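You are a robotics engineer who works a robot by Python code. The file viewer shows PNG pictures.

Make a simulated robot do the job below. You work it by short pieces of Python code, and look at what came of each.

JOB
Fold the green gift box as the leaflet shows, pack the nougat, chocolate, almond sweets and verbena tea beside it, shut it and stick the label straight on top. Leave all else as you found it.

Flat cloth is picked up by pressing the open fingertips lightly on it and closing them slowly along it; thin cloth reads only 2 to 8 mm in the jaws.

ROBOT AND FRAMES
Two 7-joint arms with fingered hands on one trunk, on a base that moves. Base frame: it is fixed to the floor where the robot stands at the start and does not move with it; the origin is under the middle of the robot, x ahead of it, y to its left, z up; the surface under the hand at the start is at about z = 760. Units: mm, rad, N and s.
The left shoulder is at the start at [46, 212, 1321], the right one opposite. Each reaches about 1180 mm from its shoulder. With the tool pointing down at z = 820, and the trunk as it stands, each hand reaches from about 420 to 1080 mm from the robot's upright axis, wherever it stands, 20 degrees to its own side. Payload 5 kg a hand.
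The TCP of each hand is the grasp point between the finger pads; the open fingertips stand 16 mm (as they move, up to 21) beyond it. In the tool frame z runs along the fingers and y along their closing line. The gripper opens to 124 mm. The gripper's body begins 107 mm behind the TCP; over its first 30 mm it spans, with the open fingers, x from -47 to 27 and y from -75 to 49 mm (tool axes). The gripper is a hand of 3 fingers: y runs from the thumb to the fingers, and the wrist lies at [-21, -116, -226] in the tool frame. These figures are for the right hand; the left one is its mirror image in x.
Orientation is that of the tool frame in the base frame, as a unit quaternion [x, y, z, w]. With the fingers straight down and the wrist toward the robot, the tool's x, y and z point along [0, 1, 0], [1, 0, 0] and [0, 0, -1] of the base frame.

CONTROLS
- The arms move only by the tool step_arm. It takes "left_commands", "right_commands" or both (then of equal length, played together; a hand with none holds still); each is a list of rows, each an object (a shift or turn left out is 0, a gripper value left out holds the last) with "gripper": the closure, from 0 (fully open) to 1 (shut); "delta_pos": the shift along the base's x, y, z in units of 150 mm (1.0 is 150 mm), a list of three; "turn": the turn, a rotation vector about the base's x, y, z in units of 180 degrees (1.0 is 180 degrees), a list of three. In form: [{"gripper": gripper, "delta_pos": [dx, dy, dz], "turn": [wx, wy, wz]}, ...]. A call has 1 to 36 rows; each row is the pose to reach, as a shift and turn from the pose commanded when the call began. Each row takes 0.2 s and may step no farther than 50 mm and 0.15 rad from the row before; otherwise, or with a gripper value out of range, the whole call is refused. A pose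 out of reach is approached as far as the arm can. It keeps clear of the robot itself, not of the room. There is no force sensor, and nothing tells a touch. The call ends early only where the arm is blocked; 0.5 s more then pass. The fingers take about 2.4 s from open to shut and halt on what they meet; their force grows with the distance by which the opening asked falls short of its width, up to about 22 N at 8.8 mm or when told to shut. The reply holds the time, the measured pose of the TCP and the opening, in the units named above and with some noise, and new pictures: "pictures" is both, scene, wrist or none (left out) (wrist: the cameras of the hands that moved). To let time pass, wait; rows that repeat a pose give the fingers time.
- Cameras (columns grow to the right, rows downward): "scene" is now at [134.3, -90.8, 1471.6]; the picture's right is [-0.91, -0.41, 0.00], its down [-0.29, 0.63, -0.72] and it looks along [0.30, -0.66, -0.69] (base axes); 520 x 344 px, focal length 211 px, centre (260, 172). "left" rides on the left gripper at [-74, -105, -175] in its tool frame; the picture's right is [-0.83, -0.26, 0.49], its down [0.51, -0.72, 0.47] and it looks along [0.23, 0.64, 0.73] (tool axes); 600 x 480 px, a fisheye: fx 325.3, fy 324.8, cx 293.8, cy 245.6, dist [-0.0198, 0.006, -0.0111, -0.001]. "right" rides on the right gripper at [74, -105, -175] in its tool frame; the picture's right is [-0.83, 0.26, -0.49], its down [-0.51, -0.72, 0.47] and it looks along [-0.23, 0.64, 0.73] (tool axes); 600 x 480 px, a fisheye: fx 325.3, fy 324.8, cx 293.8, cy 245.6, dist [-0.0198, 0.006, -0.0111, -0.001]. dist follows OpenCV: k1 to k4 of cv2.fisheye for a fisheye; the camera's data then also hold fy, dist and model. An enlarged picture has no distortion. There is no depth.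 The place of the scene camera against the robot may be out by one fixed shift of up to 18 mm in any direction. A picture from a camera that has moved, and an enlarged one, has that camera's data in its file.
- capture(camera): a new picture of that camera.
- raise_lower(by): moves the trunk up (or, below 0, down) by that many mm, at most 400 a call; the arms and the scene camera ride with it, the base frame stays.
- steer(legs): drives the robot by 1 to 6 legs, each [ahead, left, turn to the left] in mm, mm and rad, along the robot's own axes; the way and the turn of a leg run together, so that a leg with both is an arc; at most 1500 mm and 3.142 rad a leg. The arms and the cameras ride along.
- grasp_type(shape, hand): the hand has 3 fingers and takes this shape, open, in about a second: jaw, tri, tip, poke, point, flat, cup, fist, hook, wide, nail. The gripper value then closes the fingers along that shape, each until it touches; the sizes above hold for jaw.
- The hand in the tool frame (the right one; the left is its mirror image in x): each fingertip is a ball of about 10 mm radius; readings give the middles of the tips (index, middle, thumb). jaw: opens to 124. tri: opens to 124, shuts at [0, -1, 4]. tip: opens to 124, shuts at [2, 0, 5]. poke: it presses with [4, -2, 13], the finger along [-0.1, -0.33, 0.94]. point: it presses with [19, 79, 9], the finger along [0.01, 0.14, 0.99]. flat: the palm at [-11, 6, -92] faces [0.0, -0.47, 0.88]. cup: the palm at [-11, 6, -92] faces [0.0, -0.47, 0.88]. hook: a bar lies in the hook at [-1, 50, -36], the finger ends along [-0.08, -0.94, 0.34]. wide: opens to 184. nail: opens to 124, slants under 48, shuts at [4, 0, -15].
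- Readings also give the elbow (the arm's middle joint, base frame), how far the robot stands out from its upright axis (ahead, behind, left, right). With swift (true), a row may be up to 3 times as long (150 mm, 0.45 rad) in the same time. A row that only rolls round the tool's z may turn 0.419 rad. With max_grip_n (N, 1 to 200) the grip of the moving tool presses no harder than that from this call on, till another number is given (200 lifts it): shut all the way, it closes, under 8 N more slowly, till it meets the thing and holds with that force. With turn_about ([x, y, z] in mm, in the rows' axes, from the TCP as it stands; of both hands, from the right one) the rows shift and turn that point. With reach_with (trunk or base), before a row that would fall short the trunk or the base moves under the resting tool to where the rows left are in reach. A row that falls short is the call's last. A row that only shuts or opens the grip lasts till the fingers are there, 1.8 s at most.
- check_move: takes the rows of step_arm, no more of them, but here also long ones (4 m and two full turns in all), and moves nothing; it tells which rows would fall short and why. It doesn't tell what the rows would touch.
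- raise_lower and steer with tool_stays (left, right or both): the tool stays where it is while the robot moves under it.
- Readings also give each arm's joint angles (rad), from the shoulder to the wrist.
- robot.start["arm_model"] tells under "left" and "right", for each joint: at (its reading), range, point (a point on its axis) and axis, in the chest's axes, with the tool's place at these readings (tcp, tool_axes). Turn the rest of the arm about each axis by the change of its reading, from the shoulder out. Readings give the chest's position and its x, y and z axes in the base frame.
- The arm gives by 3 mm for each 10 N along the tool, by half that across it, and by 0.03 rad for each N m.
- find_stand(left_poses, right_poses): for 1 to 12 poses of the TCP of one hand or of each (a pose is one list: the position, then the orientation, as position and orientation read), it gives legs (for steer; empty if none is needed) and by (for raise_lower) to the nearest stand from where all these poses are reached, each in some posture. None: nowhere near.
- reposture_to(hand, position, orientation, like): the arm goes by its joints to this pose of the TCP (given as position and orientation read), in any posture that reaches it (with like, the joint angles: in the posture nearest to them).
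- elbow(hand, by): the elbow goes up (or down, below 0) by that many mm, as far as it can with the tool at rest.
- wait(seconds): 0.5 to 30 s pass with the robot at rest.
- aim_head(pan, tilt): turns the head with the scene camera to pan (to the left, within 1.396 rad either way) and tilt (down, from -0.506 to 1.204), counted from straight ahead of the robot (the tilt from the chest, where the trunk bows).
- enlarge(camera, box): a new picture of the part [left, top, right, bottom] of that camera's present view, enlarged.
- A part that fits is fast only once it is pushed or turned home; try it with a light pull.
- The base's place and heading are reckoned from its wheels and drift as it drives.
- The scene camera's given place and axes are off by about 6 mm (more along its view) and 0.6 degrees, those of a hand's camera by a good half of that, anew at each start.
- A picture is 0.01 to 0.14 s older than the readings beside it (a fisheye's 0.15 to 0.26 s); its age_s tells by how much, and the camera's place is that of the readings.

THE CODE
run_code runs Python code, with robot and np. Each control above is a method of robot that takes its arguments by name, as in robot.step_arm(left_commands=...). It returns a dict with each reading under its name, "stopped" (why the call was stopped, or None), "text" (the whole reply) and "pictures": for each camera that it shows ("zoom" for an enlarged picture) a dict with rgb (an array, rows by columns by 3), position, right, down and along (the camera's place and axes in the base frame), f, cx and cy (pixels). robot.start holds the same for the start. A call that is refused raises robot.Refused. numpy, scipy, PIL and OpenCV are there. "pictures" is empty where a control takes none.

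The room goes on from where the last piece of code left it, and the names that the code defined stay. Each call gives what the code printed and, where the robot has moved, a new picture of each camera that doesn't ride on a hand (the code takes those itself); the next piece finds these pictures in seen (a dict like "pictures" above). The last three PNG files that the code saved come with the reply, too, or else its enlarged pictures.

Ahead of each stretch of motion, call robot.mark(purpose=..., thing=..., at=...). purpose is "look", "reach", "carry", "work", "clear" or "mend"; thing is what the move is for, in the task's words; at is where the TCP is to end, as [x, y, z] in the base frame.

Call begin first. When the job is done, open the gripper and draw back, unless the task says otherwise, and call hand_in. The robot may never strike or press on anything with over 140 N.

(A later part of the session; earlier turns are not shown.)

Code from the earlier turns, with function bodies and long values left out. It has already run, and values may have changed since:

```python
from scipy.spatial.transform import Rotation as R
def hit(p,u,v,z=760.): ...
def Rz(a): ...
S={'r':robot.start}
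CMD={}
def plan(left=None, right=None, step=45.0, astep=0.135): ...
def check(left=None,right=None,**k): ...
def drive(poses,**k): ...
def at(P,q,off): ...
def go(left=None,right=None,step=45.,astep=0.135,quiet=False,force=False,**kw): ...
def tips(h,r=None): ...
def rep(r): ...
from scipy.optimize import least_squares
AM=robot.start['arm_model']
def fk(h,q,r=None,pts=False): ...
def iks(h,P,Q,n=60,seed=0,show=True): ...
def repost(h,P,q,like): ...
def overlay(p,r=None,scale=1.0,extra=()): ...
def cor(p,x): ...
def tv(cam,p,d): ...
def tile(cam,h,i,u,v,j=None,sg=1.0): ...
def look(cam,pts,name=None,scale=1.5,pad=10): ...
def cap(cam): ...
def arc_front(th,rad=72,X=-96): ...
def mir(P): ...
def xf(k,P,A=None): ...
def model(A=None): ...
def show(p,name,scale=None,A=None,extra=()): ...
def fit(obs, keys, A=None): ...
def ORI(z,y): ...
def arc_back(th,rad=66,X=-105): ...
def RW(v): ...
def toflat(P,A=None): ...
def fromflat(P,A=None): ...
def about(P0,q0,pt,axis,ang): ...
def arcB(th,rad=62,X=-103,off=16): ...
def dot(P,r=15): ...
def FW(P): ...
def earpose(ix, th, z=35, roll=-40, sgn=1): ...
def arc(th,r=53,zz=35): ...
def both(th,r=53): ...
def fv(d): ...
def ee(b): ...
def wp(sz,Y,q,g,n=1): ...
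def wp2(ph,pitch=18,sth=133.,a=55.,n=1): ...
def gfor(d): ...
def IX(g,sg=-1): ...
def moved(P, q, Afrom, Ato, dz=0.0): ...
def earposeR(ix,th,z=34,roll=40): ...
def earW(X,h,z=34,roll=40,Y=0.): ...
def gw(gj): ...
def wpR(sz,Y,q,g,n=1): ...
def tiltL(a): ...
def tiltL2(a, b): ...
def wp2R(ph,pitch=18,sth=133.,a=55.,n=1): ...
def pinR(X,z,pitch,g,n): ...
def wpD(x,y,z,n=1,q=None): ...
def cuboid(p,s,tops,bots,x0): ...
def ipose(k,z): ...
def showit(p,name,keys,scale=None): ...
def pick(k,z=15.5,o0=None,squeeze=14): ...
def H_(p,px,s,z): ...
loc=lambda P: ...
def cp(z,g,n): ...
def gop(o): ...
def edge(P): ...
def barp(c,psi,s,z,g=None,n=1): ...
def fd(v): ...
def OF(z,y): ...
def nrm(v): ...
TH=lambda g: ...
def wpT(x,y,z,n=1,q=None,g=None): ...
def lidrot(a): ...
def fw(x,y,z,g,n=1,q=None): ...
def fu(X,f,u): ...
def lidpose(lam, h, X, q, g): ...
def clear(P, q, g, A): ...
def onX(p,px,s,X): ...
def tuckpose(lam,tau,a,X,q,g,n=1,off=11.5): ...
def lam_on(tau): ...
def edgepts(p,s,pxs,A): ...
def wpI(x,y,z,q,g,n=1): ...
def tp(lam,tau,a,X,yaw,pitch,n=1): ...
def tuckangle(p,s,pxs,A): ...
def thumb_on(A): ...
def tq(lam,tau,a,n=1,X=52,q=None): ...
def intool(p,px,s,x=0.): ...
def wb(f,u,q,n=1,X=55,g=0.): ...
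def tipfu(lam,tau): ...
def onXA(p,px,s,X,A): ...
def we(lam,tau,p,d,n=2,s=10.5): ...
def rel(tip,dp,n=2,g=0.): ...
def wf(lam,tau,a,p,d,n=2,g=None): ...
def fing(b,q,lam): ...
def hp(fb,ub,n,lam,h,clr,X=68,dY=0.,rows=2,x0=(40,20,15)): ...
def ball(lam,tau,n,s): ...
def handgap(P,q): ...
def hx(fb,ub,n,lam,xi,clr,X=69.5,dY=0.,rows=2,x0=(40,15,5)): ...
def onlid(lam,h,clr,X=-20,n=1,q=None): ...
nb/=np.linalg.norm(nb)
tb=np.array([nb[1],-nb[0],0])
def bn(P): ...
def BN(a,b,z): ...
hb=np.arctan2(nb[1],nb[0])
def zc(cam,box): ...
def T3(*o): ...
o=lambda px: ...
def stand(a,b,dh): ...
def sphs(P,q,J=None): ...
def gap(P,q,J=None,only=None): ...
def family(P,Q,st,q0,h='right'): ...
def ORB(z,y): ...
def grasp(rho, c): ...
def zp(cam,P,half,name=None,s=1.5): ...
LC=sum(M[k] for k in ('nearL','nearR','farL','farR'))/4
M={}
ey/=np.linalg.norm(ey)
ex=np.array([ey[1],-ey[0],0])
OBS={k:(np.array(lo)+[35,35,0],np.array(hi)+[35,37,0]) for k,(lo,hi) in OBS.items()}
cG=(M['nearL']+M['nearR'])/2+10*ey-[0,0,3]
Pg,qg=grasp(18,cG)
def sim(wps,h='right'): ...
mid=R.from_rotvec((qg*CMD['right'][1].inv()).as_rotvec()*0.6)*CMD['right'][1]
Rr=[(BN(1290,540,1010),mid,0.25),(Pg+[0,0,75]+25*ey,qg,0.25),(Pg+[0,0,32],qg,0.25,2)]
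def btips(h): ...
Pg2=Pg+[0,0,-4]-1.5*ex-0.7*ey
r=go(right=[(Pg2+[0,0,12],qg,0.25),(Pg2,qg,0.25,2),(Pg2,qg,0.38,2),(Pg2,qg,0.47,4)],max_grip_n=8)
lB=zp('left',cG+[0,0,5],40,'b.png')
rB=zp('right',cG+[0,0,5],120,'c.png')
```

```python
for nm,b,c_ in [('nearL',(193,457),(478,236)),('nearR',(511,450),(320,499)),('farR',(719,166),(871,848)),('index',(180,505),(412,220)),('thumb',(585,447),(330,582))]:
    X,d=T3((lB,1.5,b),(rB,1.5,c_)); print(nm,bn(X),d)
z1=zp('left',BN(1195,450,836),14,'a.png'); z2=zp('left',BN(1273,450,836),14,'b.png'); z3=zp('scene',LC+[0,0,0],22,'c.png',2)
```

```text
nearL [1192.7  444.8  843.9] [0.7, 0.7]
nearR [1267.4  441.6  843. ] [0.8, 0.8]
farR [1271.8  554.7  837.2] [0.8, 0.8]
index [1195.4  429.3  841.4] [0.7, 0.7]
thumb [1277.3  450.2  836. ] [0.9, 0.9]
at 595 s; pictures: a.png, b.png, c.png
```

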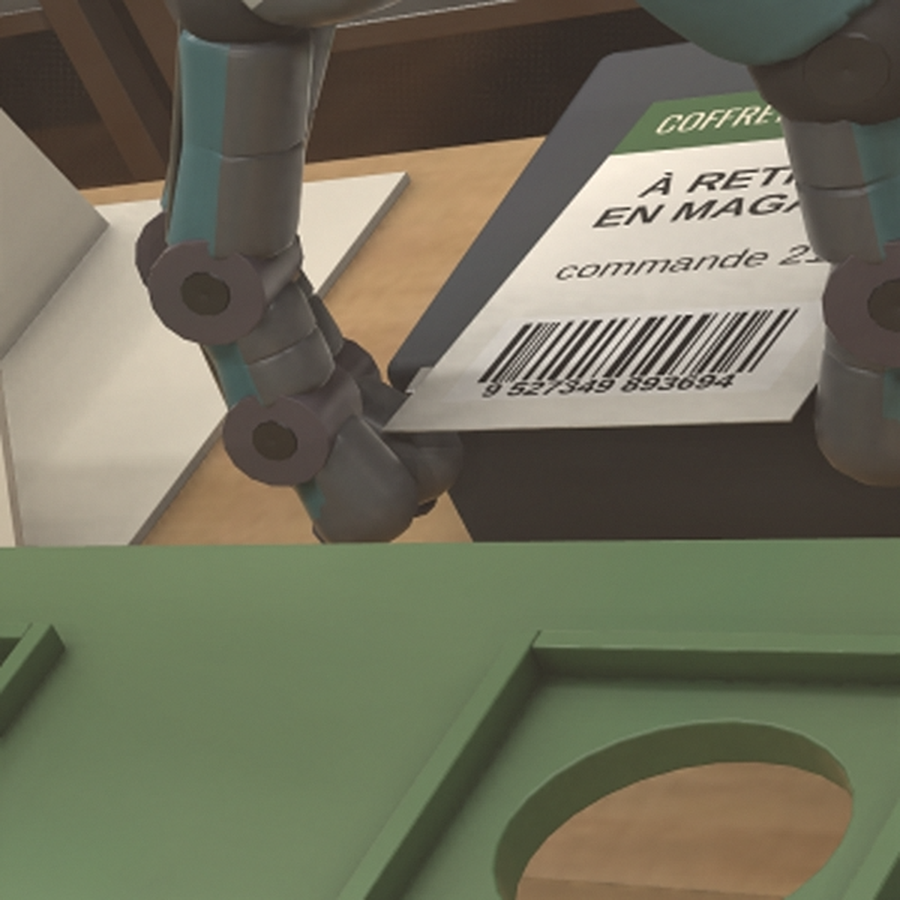

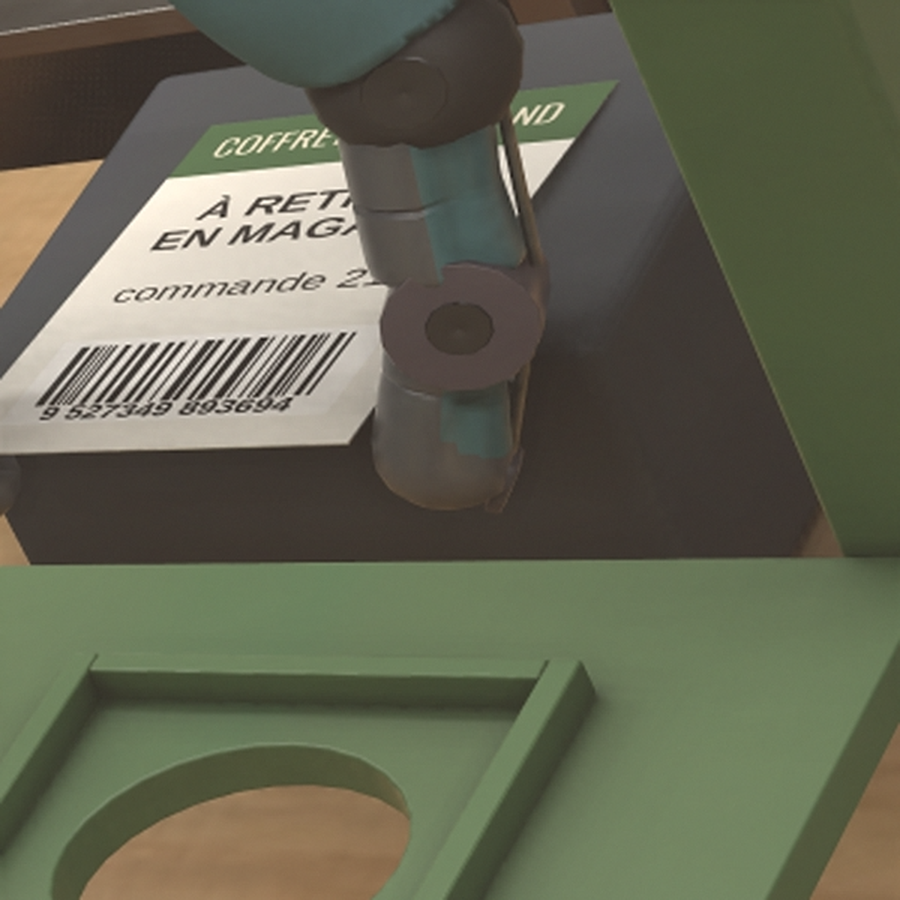

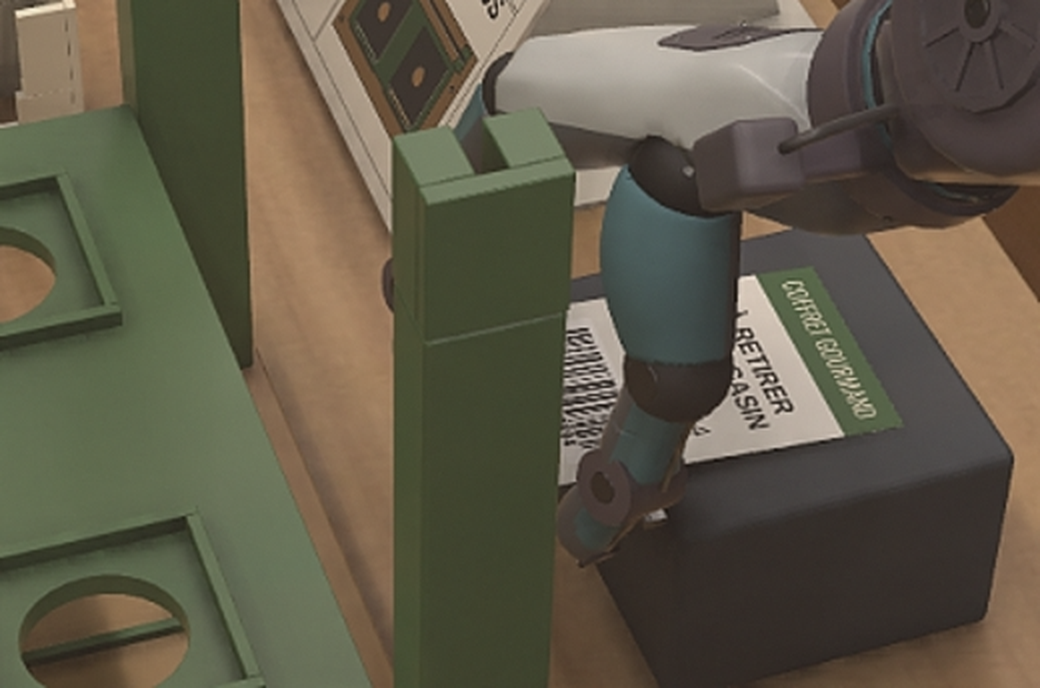

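```python
cc=Pg2+qg.apply([-8,0,4.5]); Rt=R.from_rotvec(ey*np.radians(2.3))
qg3=Rt*qg; Pg3=cc+Rt.apply(Pg2-cc)+[0,0,4.0]
print([bn(Pg3+qg3.apply(o)) for o in ([-15,47,5],[0,-48,3.5])])
robot.mark(purpose='mend',thing='label',at=Pg3.tolist())
r=go(right=[(Pg2,qg,0.34,3),(Pg3,qg3,0.34,2)],quiet=True)
t=btips('right'); print(t)
dz=834.5-t[1][2]; print('dz',dz)
if abs(dz)>0.8: Pg3=Pg3+[0,0,dz]
r=go(right=[(Pg3,qg3,0.34,1),(Pg3,qg3,0.48,5)],max_grip_n=8)
print(btips('right'),r['right_fingertips'])
lB=zp('left',cG+[0,0,5],32,'b.png'); rB=zp('right',cG+[0,0,5],120,'c.png')
```

```text
[array([1186.1,  449.9,  834.5]), array([1282.2,  451.2,  831.7])]
[[1187.8  428.3  842.3]
 [1181.6  451.2  835.2]
 [1285.   454.   832.3]]
dz -0.7000000000000455
t 599.0
 left: tcp [1145.0, -964.2, 354.2] err [0.5, -1.0, -0.5] aerr 0.3 open 90.6 tips [[1140.6, -913.2, 378.0], [1116.8, -918.6, 378.4], [1156.9, -1010.9, 322.6]] elb [1151.0, -1604.0, 603.0] j [0.76, 1.56, -0.96, 2.29, 0.24, -0.41, 1.23]
 right: tcp [1265.8, -531.3, 80.6] err [-0.5, 0.1, 1.2] aerr 0.5 open 61.6 tips [[1225.1, -523.0, 81.1], [1232.5, -501.8, 74.9], [1302.1, -550.0, 73.0]] elb [1805.0, -719.0, 371.0] j [1.1, 0.37, -1.15, 0.97, 1.39, -0.67, -0.09]
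[[1196.6  428.   841.1]
 [1190.5  449.6  834.9]
 [1275.1  450.2  833. ]] [[8.8, 40.2, 5.9], [-14.4, 42.2, 5.2], [-0.2, -41.3, 4.2]]
at 599 s; pictures: scene, b.png, c.png
```

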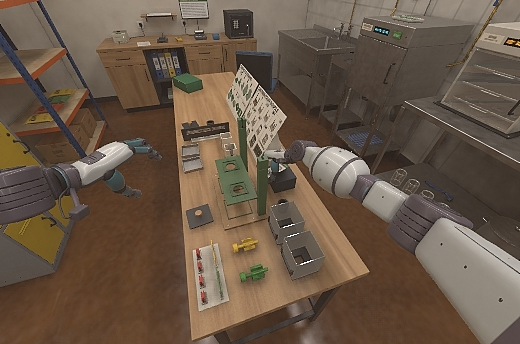

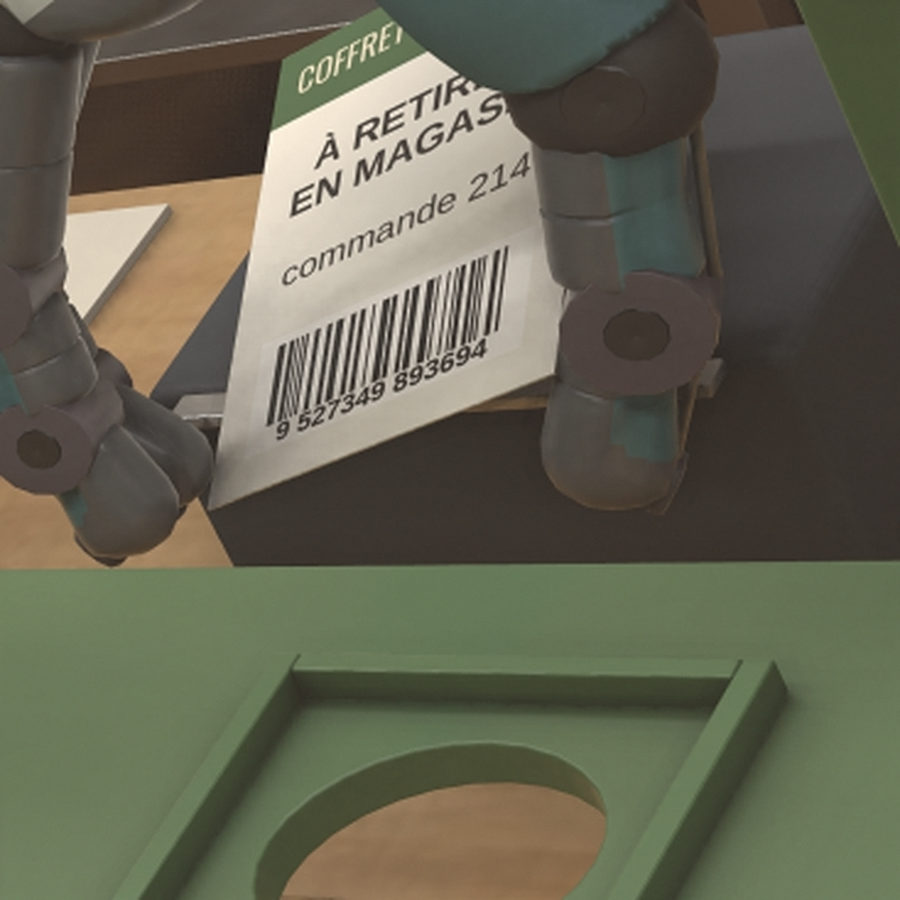

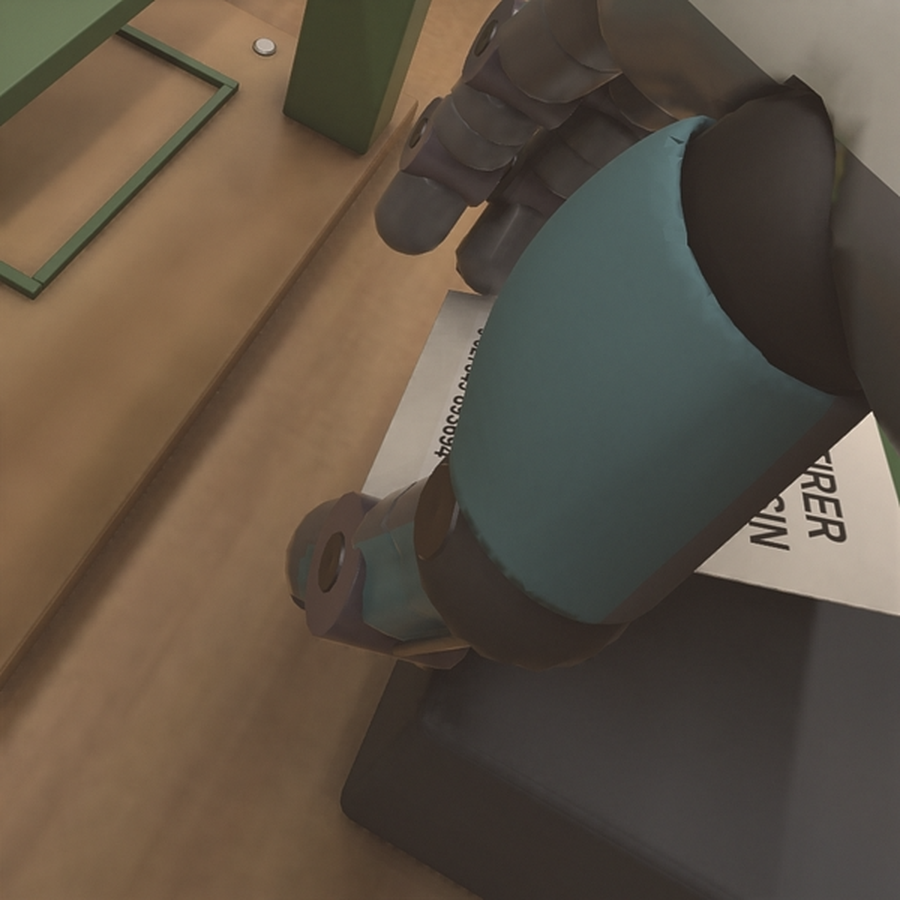

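```python
Pr=np.array(S['r']['right_position']); qr=R.from_quat(S['r']['right_orientation'])
zz=zp('left',cG+[0,0,60]-25*ex,48,'a.png')
robot.mark(purpose='mend',thing='label',at=(Pg3+[0,0,45]).tolist())
r=go(right=[(Pg3,qg3,0.41,3),(Pg3,qg3,0.27,3),(Pg3+[0,0,45],qg3,0.27,2)])
lB=zp('left',cG+[0,0,5]+40*ey,45,'b.png'); rB=zp('right',cG+[0,0,5]+30*ey,120,'c.png')
```

```text
t 602.1
 left: tcp [1144.6, -963.9, 353.9] err [0.1, -0.7, -0.8] aerr 0.4 open 90.6 tips [[1140.3, -912.9, 377.7], [1116.4, -918.3, 378.0], [1156.6, -1010.6, 322.3]] elb [1151.0, -1604.0, 603.0] j [0.76, 1.56, -0.96, 2.29, 0.24, -0.41, 1.23]
 right: tcp [1266.8, -531.4, 126.2] err [0.6, 0.1, 1.8] aerr 0.2 open 88.8 tips [[1214.2, -517.4, 129.3], [1223.2, -494.9, 121.8], [1316.0, -555.0, 116.7]] elb [1816.0, -705.0, 388.0] j [1.14, 0.41, -1.15, 1.06, 1.34, -0.72, 0.0]
at 602 s; pictures: scene, a.png, b.png, c.png
```

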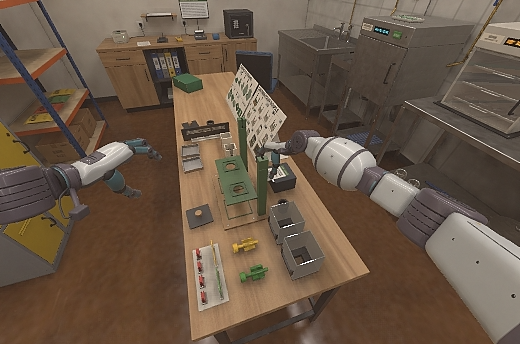

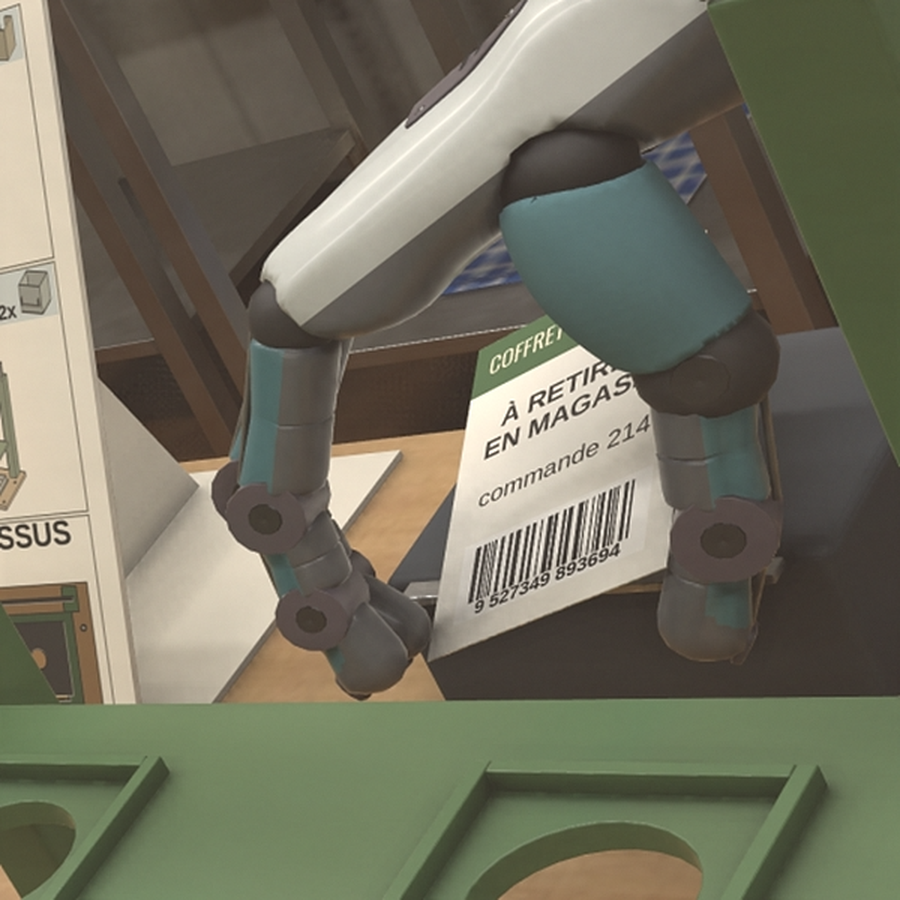

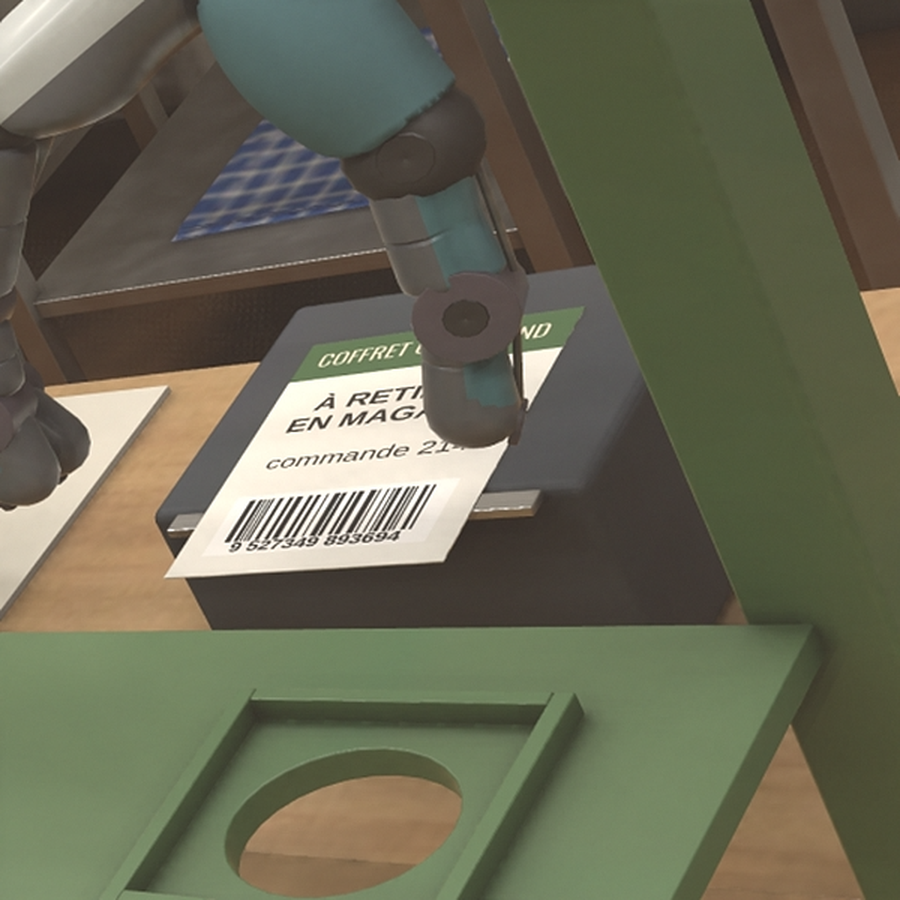

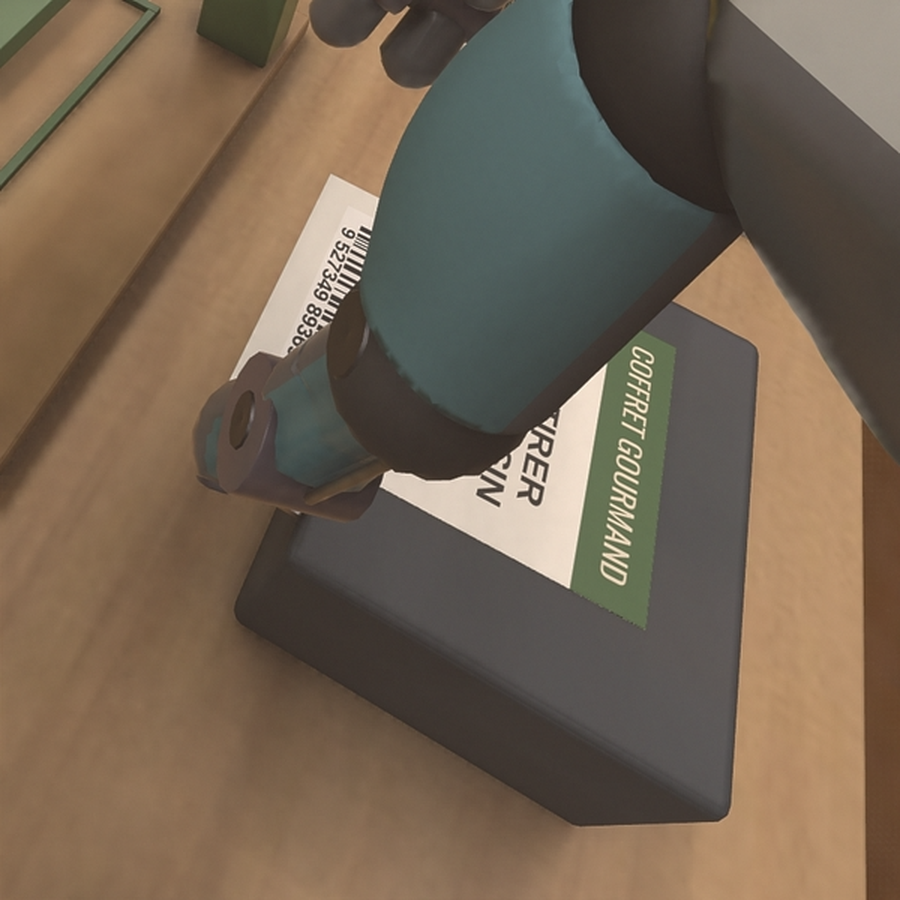

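```python
for nm,b,c_ in [('nearL',(165,577),(331,175)),('farR',(587,306),(645,630)),('farL',(313,346),(676,345))]:
    X,d=T3((lB,1.5,b),(rB,1.5,c_)); print(nm,bn(X),d)
for nm,px in dict(nearL=(165,577),nearR=(445,561),farR=(587,306),farL=(313,346),barL=(168,528),barR=(537,505)).items(): print(nm,bn(hit(lB,(px[0]+.5)/1.5-.5,(px[1]+.5)/1.5-.5,835.6)))
for nm,px,x in [('ball',(371,660),8.8),('dip',(310,619),19.5),('pip',(265,517),20.5),('mcp',(285,312),9),('tball',(705,615),0),('tip',(720,540),12),('tmcp',(705,378),14),('inail',(362,698),8.8)]: print(nm,intool(zz,px,1.5,x).round(1))
```

```text
nearL [1194.   442.2  838.4] [1.0, 1.0]
farR [1266.3  556.9  837.6] [1.5, 1.5]
farL [1191.3  554.1  838.9] [1.6, 1.6]
nearL [1192.6  445.2  835.6]
nearR [1268.7  446.1  835.6]
farR [1266.3  560.1  835.6]
farL [1190.2  558.4  835.6]
barL [1182.9  468.8  835.6]
barR [1283.5  467.7  835.6]
ball [ 8.8 40.3  2.9]
dip [ 19.5  49.2 -14.1]
pip [ 20.5  54.1 -44.9]
mcp [  9.   40.9 -97.8]
tball [  0.  -39.2   0.8]
tip [ 12.  -49.1 -22.3]
tmcp [ 14.  -53.4 -63.8]
inail [ 8.8 45.1 14. ]
at 602 s; pictures: none, as the robot has not moved
```

```python
ex=Rz(np.radians(1.2)).apply(tb); ey=Rz(np.radians(1.2)).apply(nb); UP=np.array([0,0,1.])
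al=np.radians(60); qS=ORB(ey*np.cos(al)-UP*np.sin(al),-ey*np.sin(al)-UP*np.cos(al))
NE=BN(1232.8,443.6,835.7)   # middle of the near edge
gG=lambda G: float(np.clip((143.5-G)/121.,0,1))
def ws(db,z,G,n=1): return (NE+db*ey+[0,0,z-835.7]-qS.apply([0,0,4.5]),qS,gG(G),n)
def fgap(w,G):
    P,q=w[:2]; h=G/2; segs=[((h,4.5),(h+10,-13),11.5),((h+10,-13),(h*0.55+31.5,-44),12.5),((h*0.55+31.5,-44),(41,-98),13),((41,-98),(32,-137),16)]
    lo,hi=np.array([1111,231,878.]),np.array([1392,358,888.]); best=1e9
    for a_,b_,r_ in segs:
        for t in np.linspace(0,1,9):
            c_=bn(P+q.apply([0,a_[0]+(b_[0]-a_[0])*t,a_[1]+(b_[1]-a_[1])*t])); best=min(best,np.linalg.norm(c_-np.clip(c_,lo,hi))-r_)
    return round(best,1)
for db,z,G in ((22,900,90),(22,870,90),(22,838,90),(25,835,70),(28,834,50)):
    w=ws(db,z,G); print(db,z,G,fgap(w,G),bn(w[0]+qS.apply([0,G/2,5])),bn(w[0]+qS.apply([0,-G/2,4])))
Rr=[ws(30,915,90),ws(22,885,90,2)]
sim(Rr+[ws(22,838,90),ws(28,834,50),ws(28,880,25),ws(58,915,21),ws(90,1000,21)]); check(right=Rr+[ws(22,838,90),ws(58,915,21)])
```

```text
22 900 90 30.2 [1233.2  426.9  877.1] [1231.5  504.3  922.9]
22 870 90 19.6 [1233.2  426.9  847.1] [1231.5  504.3  892.9]
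22 838 90 11.8 [1233.2  426.9  815.1] [1231.5  504.3  860.9]
25 835 70 12.4 [1232.9  438.5  817.1] [1231.6  498.6  852.9]
28 834 50 14.5 [1232.7  450.2  821.1] [1231.8  493.   846.9]
{'postR': (1, 'f160'), 'postL': (32, 'hand4'), 'plate': (-12, 'hand6'), 'bins': (128, 'hand2'), 'cup': (93, 'hand2')} [ 1.52  0.05 -1.33  0.43  1.41 -1.5  -1.59] [1650.  489. 1299.]
right hand would fall short: row 7, 8, 9 (row 7: the arm is stretched; short by 8.0 mm and 0.0 rad; another posture of the arm reaches the last pose; with reach_with the robot looks for a place from which the rows are in reach)
right fingertips at the last pose, as now bent (base frame): [[770.0, 423.0, 889.0], [763.0, 399.0, 889.0], [677.0, 445.0, 945.0]]
at 602 s; pictures: scene
```

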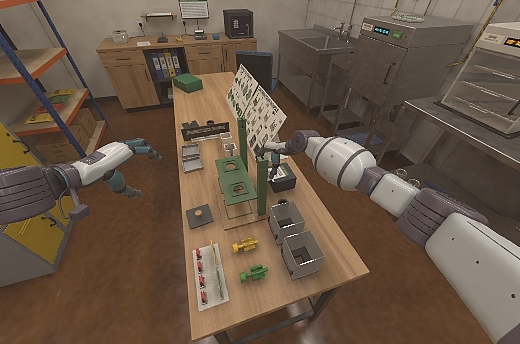

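```python
print(bn([*S['r']['robot x, y, heading'][:2],0]),(S['r']['robot x, y, heading'][2]-hb)%(2*np.pi))
w=ws(22,838,90)
for a,b,dh in ((1990,300,1.3),(1970,360,1.4),(1970,420,1.45)):
    print(' stand',a,b,dh)
    for x,e,J in family(w[0],w[1],stand(a,b,dh),[1.3,0.4,-1.3,0.9,1.4,-1.4,-1.2])[:5]:
        g_=gap(w[0],w[1],J); print('   ',x.round(2),round(e),bn(J[3]).round(),g_['postR'],g_['bins'])
ps0=cap('scene'); print('end of bench',[bn(hit(ps0,u,v,761)) for u,v in ((192,343),(370,272))],'leg',bn(hit(ps0,308,316,0)))
```

```text
[2032.2  136.2    0. ] 1.226594287237492
 stand 1990 300 1.3
    [ 1.   -0.17 -0.46  0.78  0.37 -1.62 -1.42] 0 [1649.  516. 1100.] (12, 'f160') (127, 'f200')
    [ 1.23  0.03 -1.24  0.78  1.14 -1.4  -1.18] 0 [1620.  604. 1170.] (51, 'f160') (160, 'f200')
    [ 1.42  0.05 -1.75  0.78  1.62 -1.19 -1.14] 0 [1595.  617. 1240.] (66, 'f160') (168, 'hand9')
    [ 1.58 -0.02 -2.19  0.78  2.08 -1.01 -1.19] 0 [1576.  596. 1300.] (72, 'f160') (168, 'hand9')
    [ 1.68 -0.13 -2.57  0.78  2.54 -0.89 -1.33] 0 [1565.  556. 1340.] (72, 'f160') (168, 'hand9')
 stand 1970 360 1.4
    [ 1.04  0.05 -0.88  0.98  0.79 -1.57 -1.11] 0 [1614.  635. 1100.] (56, 'f160') (130, 'f200')
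    [ 1.23  0.15 -1.34  0.98  1.21 -1.37 -0.98] 0 [1582.  681. 1170.] (78, 'hand9') (163, 'f200')
    [ 1.42  0.16 -1.74  0.98  1.56 -1.17 -0.94] 0 [1556.  688. 1240.] (78, 'hand9') (168, 'hand9')
    [ 1.57  0.11 -2.08  0.98  1.88 -1.   -0.97] 0 [1538.  669. 1300.] (78, 'hand9') (168, 'hand9')
    [ 1.7   0.01 -2.4   0.98  2.25 -0.85 -1.07] 0 [1525.  631. 1350.] (78, 'hand9') (168, 'hand9')
 stand 1970 420 1.45
    [ 1.04  0.03 -0.89  0.97  0.78 -1.56 -1.04] 0 [1600.  664. 1100.] (67, 'f160') (131, 'f200')
    [ 1.24  0.12 -1.35  0.97  1.2  -1.36 -0.9 ] 0 [1564.  708. 1170.] (78, 'hand9') (166, 'f200')
    [ 1.42  0.13 -1.74  0.97  1.55 -1.17 -0.86] 0 [1538.  713. 1240.] (78, 'hand9') (168, 'hand9')
    [ 1.57  0.07 -2.08  0.97  1.88 -0.99 -0.89] 0 [1520.  693. 1300.] (78, 'hand9') (168, 'hand9')
    [ 1.7  -0.02 -2.4   0.97  2.25 -0.84 -1.  ] 0 [1511.  654. 1350.] (78, 'hand9') (168, 'hand9')
end of bench [array([1733.1,   30.8,  761. ]), array([1745. ,  644.7,  761. ])] leg [1677.3  567.6    0. ]
at 602 s; pictures: none, as the robot has not moved
```

```python
robot.mark(purpose='reach',thing='label',at=ws(28,834,50)[0].tolist())
r=drive([(BN(1985,335,0)[:2],hb+1.36)],tool_stays='right'); S['r']=r
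print(bn(r['right_position']),bn(r['right_elbow']),bn(r['left_position']))
lB=zp('left',NE+40*ey,55,'b.png'); rB=zp('right',NE+40*ey,125,'c.png')
```

```text
[[99.876, -178.373, 0.133]]
t=606.9 stopped=None
 left: [1106.1, 423.5, 1113.8] q[0.862, -0.435, -0.116, 0.233] open 90.6 elbow [1696.7, 669.6, 1364.2] j [0.764, 1.566, -0.96, 2.293, 0.241, -0.408, 1.232]
 right: [771.1, 417.5, 886.5] q[0.983, -0.091, 0.146, 0.059] open 88.8 elbow [608.0, 998.1, 1116.3] j [1.033, 0.473, -1.185, 1.463, 0.824, -0.771, 0.663]
base [1140.2, 1076.4, -2.138] [ 652. 1426.    0.] [852.0, 260.0, 771.0, 494.0]
[1236.   452.8  886.5] [1723.   808.5 1116.3] [1358.7  141.  1113.8]
at 607 s; pictures: scene, b.png, c.png
```

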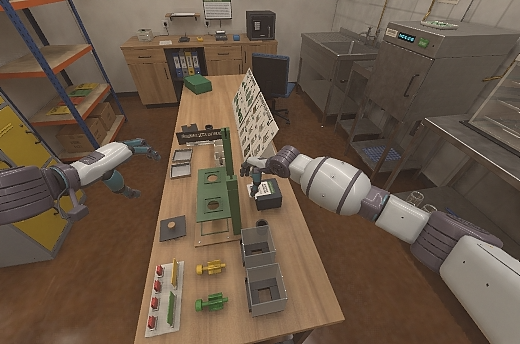

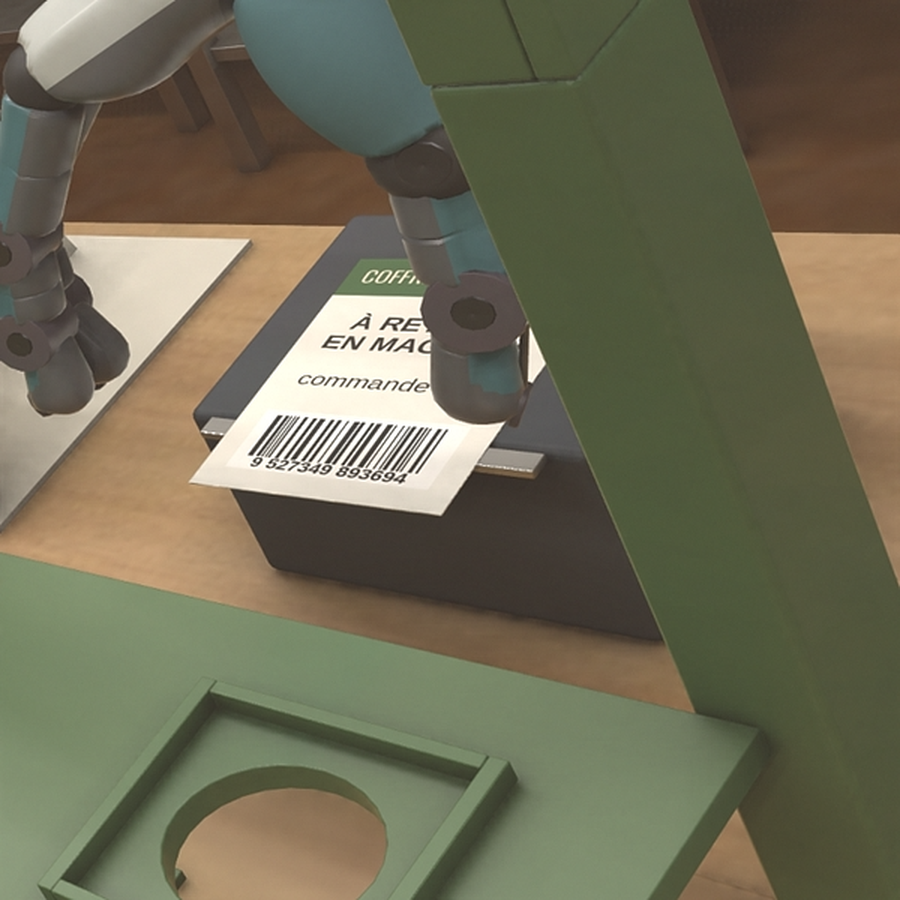

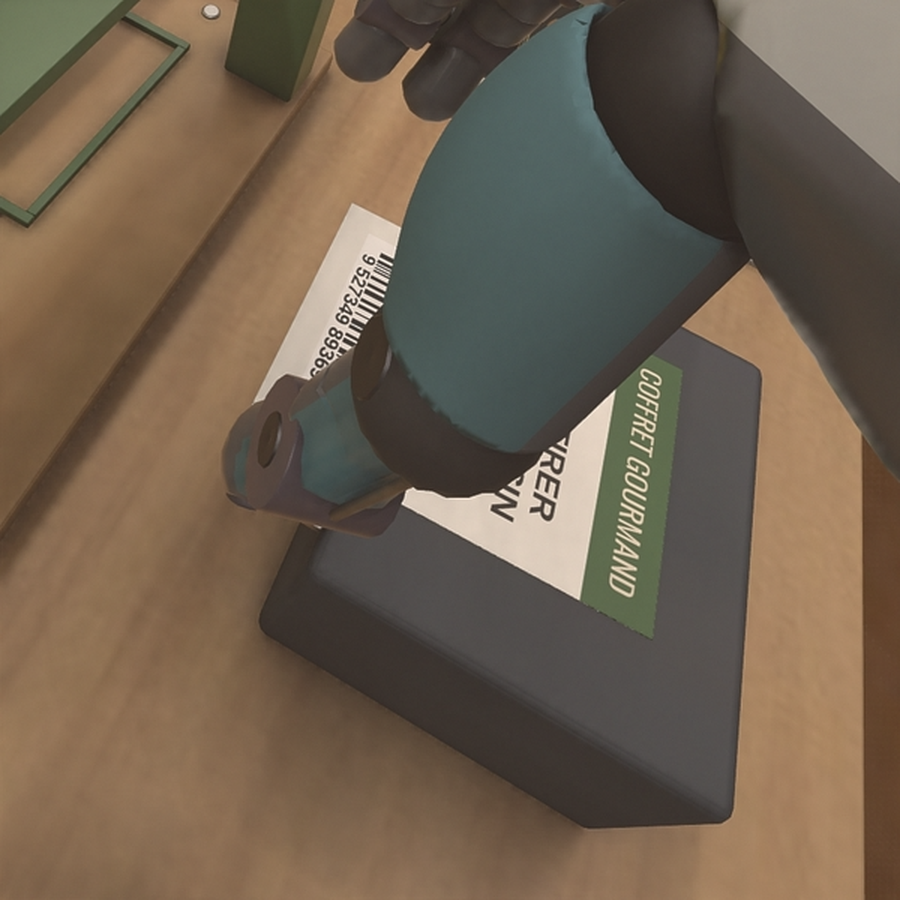

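```python
for nm,b,c_ in [('nearL',(189,483),(353,203)),('farL',(360,259),(682,367))]:
    X,d=T3((lB,1.5,b),(rB,1.5,c_)); print(nm,bn(X),d)
HP=lambda p,px,z,s=1.5: hit(p,(px[0]+.5)/s-.5,(px[1]+.5)/s-.5,z)
nl=T3((lB,1.5,(189,483)),(rB,1.5,(353,203)))[0]; zL=nl[2]
for nm,px in dict(nearL=(189,483),nearR=(442,515),barL=(202,433),barR=(535,472)).items(): print(nm,bn(HP(lB,px,zL)))
print('plate far edge',bn(HP(lB,(10,555),zL+51)),bn(HP(lB,(760,728),zL+51)))
ne=(HP(lB,(189,483),zL)+HP(lB,(442,515),zL))/2; print(bn(ne),bn(NE)); print(btips('right'))
for nm,b,c_ in [('index',(62,382),(368,50)),('thumb',(478,378),(275,455))]:
    X,d=T3((lB,1.5,b),(rB,1.5,c_)); print(nm,bn(X),d)
NE=np.array([ne[0],ne[1],835.7])
Rr=[ws(32,912,90),ws(22,880,90,2)]
sim(Rr+[ws(22,838,90),ws(28,834,50),ws(28,880,25),ws(58,915,21),ws(90,1000,21)])
robot.mark(purpose='reach',thing='label',at=ws(28,834,50)[0].tolist())
r=go(right=Rr); print(btips('right'),bn(r['right_elbow']),gap(*CMD['right'],fk('right',r['right_joint angles'],pts=True)[2]-[0,0,45]))
lB=zp('left',NE+10*ey+[0,0,30],70,'b.png'); rB=zp('right',NE+10*ey+[0,0,20],150,'c.png'); pB=zp('scene',NE+[0,0,50],30,'a.png',2)
```

```text
nearL [1194.2  449.3  836.9] [0.4, 0.4]
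farL [1192.8  561.7  838.1] [0.8, 0.8]
nearL [1194.8  449.2  836.9]
nearR [1270.5  450.4  836.9]
barL [1186.3  472.   836.9]
barR [1285.2  471.2  836.9]
plate far edge [1208.9  365.1  887.9] [1386.3  359.8  887.9]
[1232.6  449.8  836.9] [1232.8  443.6  835.7]
[[1184.9  434.1  889.7]
 [1179.3  457.6  882.2]
 [1289.9  461.6  876.9]]
index [1183.4  434.1  891.8] [0.2, 0.2]
thumb [1289.6  459.7  881.7] [0.1, 0.1]
{'postR': (46, 'hand9'), 'postL': (37, 'hand4'), 'plate': (-7, 'hand6'), 'bins': (128, 'hand2'), 'cup': (94, 'hand2')} [ 1.47  0.27 -1.42  1.08  1.44 -1.48 -1.02] [1598.  738. 1276.]
t 610.3
 left: tcp [1191.2, -850.4, 355.7] err [-1.5, 0.6, 1.9] aerr 0.0 open 90.6 tips [[1180.3, -800.4, 379.5], [1157.4, -808.8, 379.9], [1208.9, -895.2, 324.1]] elb [1281.0, -1483.0, 606.0] j [0.76, 1.57, -0.96, 2.29, 0.24, -0.41, 1.23]
 right: tcp [1276.3, -508.3, 124.5] err [-1.8, 1.1, 0.6] aerr 0.3 open 69.0 tips [[1263.2, -542.9, 98.0], [1243.5, -530.2, 98.3], [1300.2, -472.3, 143.4]] elb [1684.0, -548.0, 464.0] j [1.36, 0.13, -1.49, 0.93, 1.39, -1.33, -1.02]
[[1239.2  433.6  858. ]
 [1215.8  432.7  858.3]
 [1228.9  512.7  903.4]] [1586.4  671.6 1223.8] {'postR': (80, 'f160'), 'postL': (42, 'w6'), 'plate': (9, 'hand4'), 'bins': (165, 'f200'), 'cup': (124, 'hand0')}
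at 610 s; pictures: scene, b.png, c.png, a.png
```

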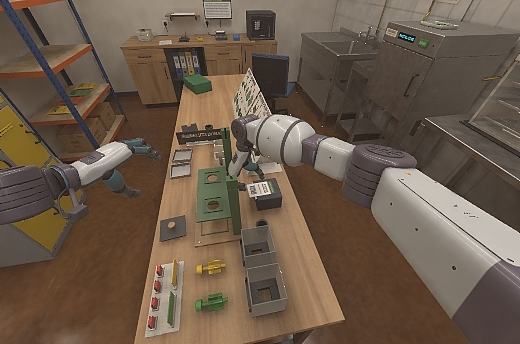

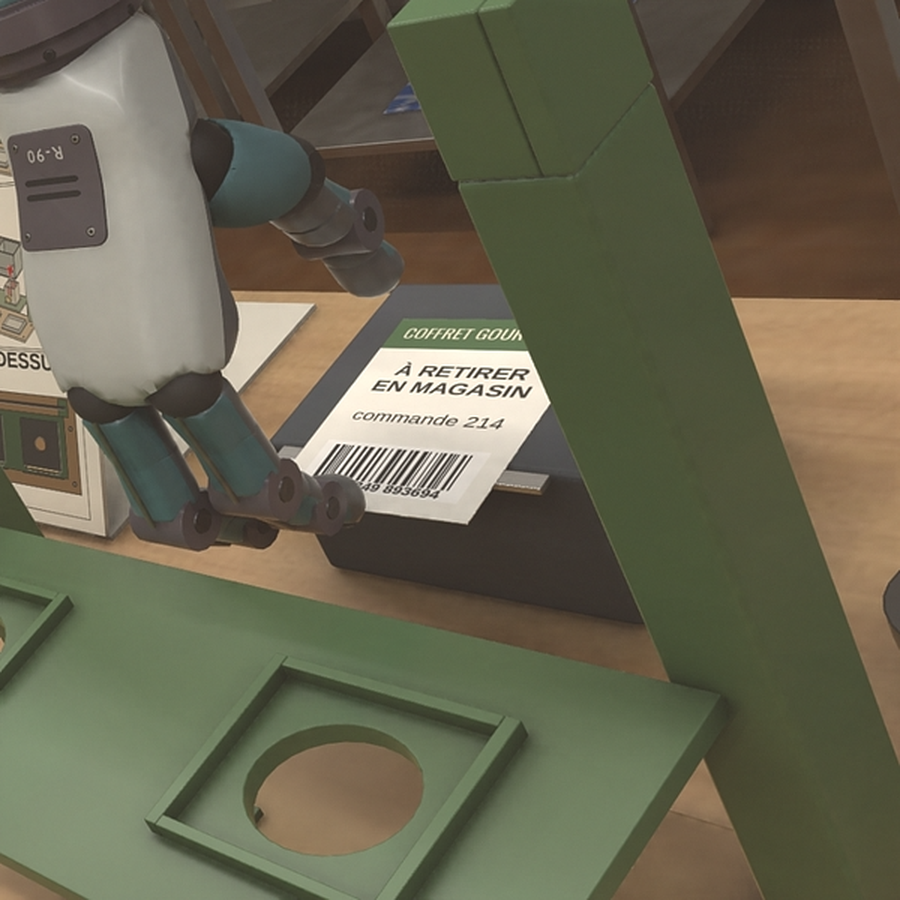

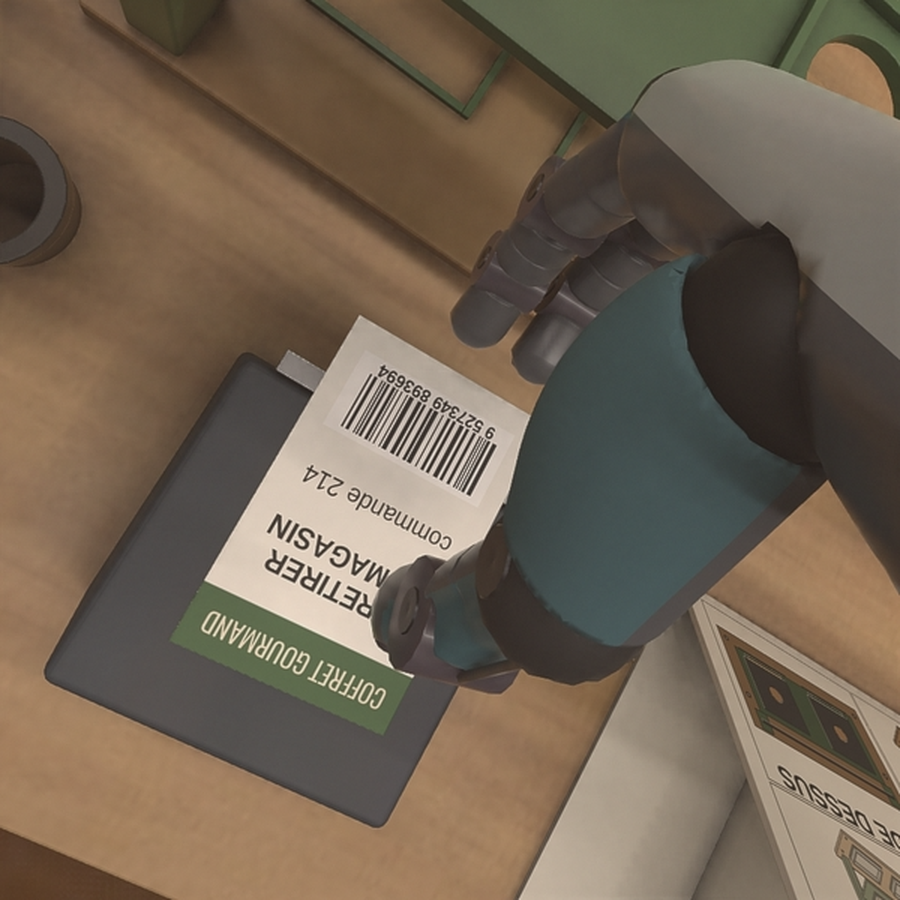

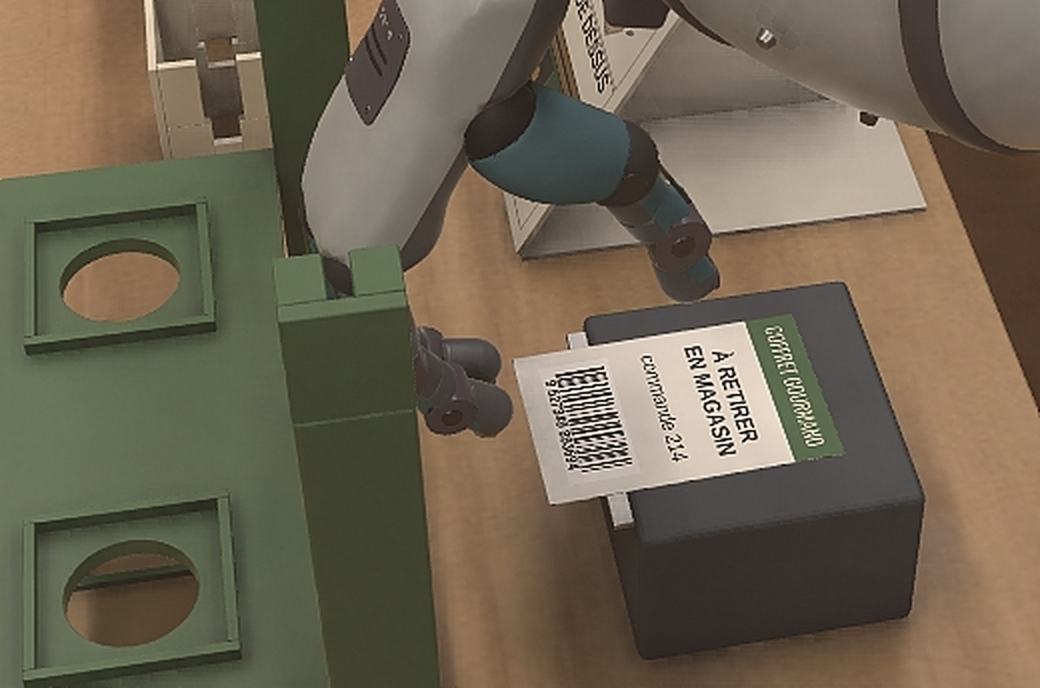

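```python
for nm,a,b,c_ in [('nearR',(551,505),(468,524),(360,315)),('barR',(614,527),(543,489),(277,368)),('index',(487,408),(343,501),(482,319)),('thumb',(686,273),(377,268),(405,598))]:
    X,d=T3((pB,2,a),(lB,1.5,b),(rB,1.5,c_)); X2,_=T3((lB,1.5,b),(rB,1.5,c_)); print(nm,bn(X),d,bn(X2))
print(btips('right'),S['r']['right_fingertips'],bn(NE))
print('plate edge',bn(HP(rB,(600,125),887.5)),bn(HP(rB,(450,12),887.5)),bn(HP(lB,(300,600),887.5)))
```

```text
nearR [1269.9  446.8  836.7] [1.8, 1.1, 0.8] [1269.5  447.5  837.4]
barR [1282.6  471.4  833.1] [4.8, 1.3, 4.3] [1281.6  474.8  831.8]
index [1240.   429.7  859.2] [2.0, 1.9, 1.3] [1239.8  431.   858.1]
thumb [1234.   505.1  907.4] [0.8, 0.5, 0.8] [1233.8  505.6  906.5]
[[1239.2  433.6  858. ]
 [1215.8  432.7  858.3]
 [1228.9  512.7  903.4]] [[8.4, 44.4, 5.0], [-15.0, 44.6, 4.6], [-0.2, -46.9, 5.2]] [1232.6  449.8  835.7]
plate edge [1245.1  367.8  887.5] [1298.9  367.5  887.5] [1276.2  359.7  887.5]
at 610 s; pictures: none, as the robot has not moved
```

```python
NE=NE+1.5*ex
Rr=[ws(22,852,90,1),ws(22,838.5,90,2),ws(25,835.5,70,3),ws(28,834.3,50,4)]
robot.mark(purpose='reach',thing='label',at=Rr[-1][0].tolist())
r=go(right=Rr,max_grip_n=3); print(btips('right'),r['right_fingertips'])
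lB=zp('left',NE+10*ey+[0,0,15],50,'b.png'); rB=zp('right',NE+25*ey+[0,0,0],130,'c.png'); pB=zp('scene',NE+25*ey+[0,0,20],24,'a.png',2)
```

```text
t 613.1
 left: tcp [1191.6, -850.5, 355.2] err [-1.1, 0.5, 1.4] aerr 0.0 open 90.6 tips [[1180.7, -800.5, 379.0], [1157.8, -808.9, 379.4], [1209.3, -895.3, 323.6]] elb [1282.0, -1485.0, 605.0] j [0.76, 1.56, -0.96, 2.29, 0.24, -0.41, 1.23]
 right: tcp [1281.4, -503.8, 78.3] err [-1.3, 1.6, 0.1] aerr 0.1 open 28.2 tips [[1278.1, -523.3, 61.8], [1259.1, -511.0, 61.8], [1294.5, -484.5, 86.9]] elb [1684.0, -564.0, 443.0] j [1.31, 0.11, -1.49, 0.86, 1.36, -1.29, -1.07]
[[1240.2  458.3  821.8]
 [1217.5  457.4  821.8]
 [1231.2  499.4  846.9]] [[8.2, 23.8, 5.3], [-14.5, 24.2, 5.1], [0.1, -24.5, 4.2]]
at 613 s; pictures: scene, b.png, c.png, a.png
```

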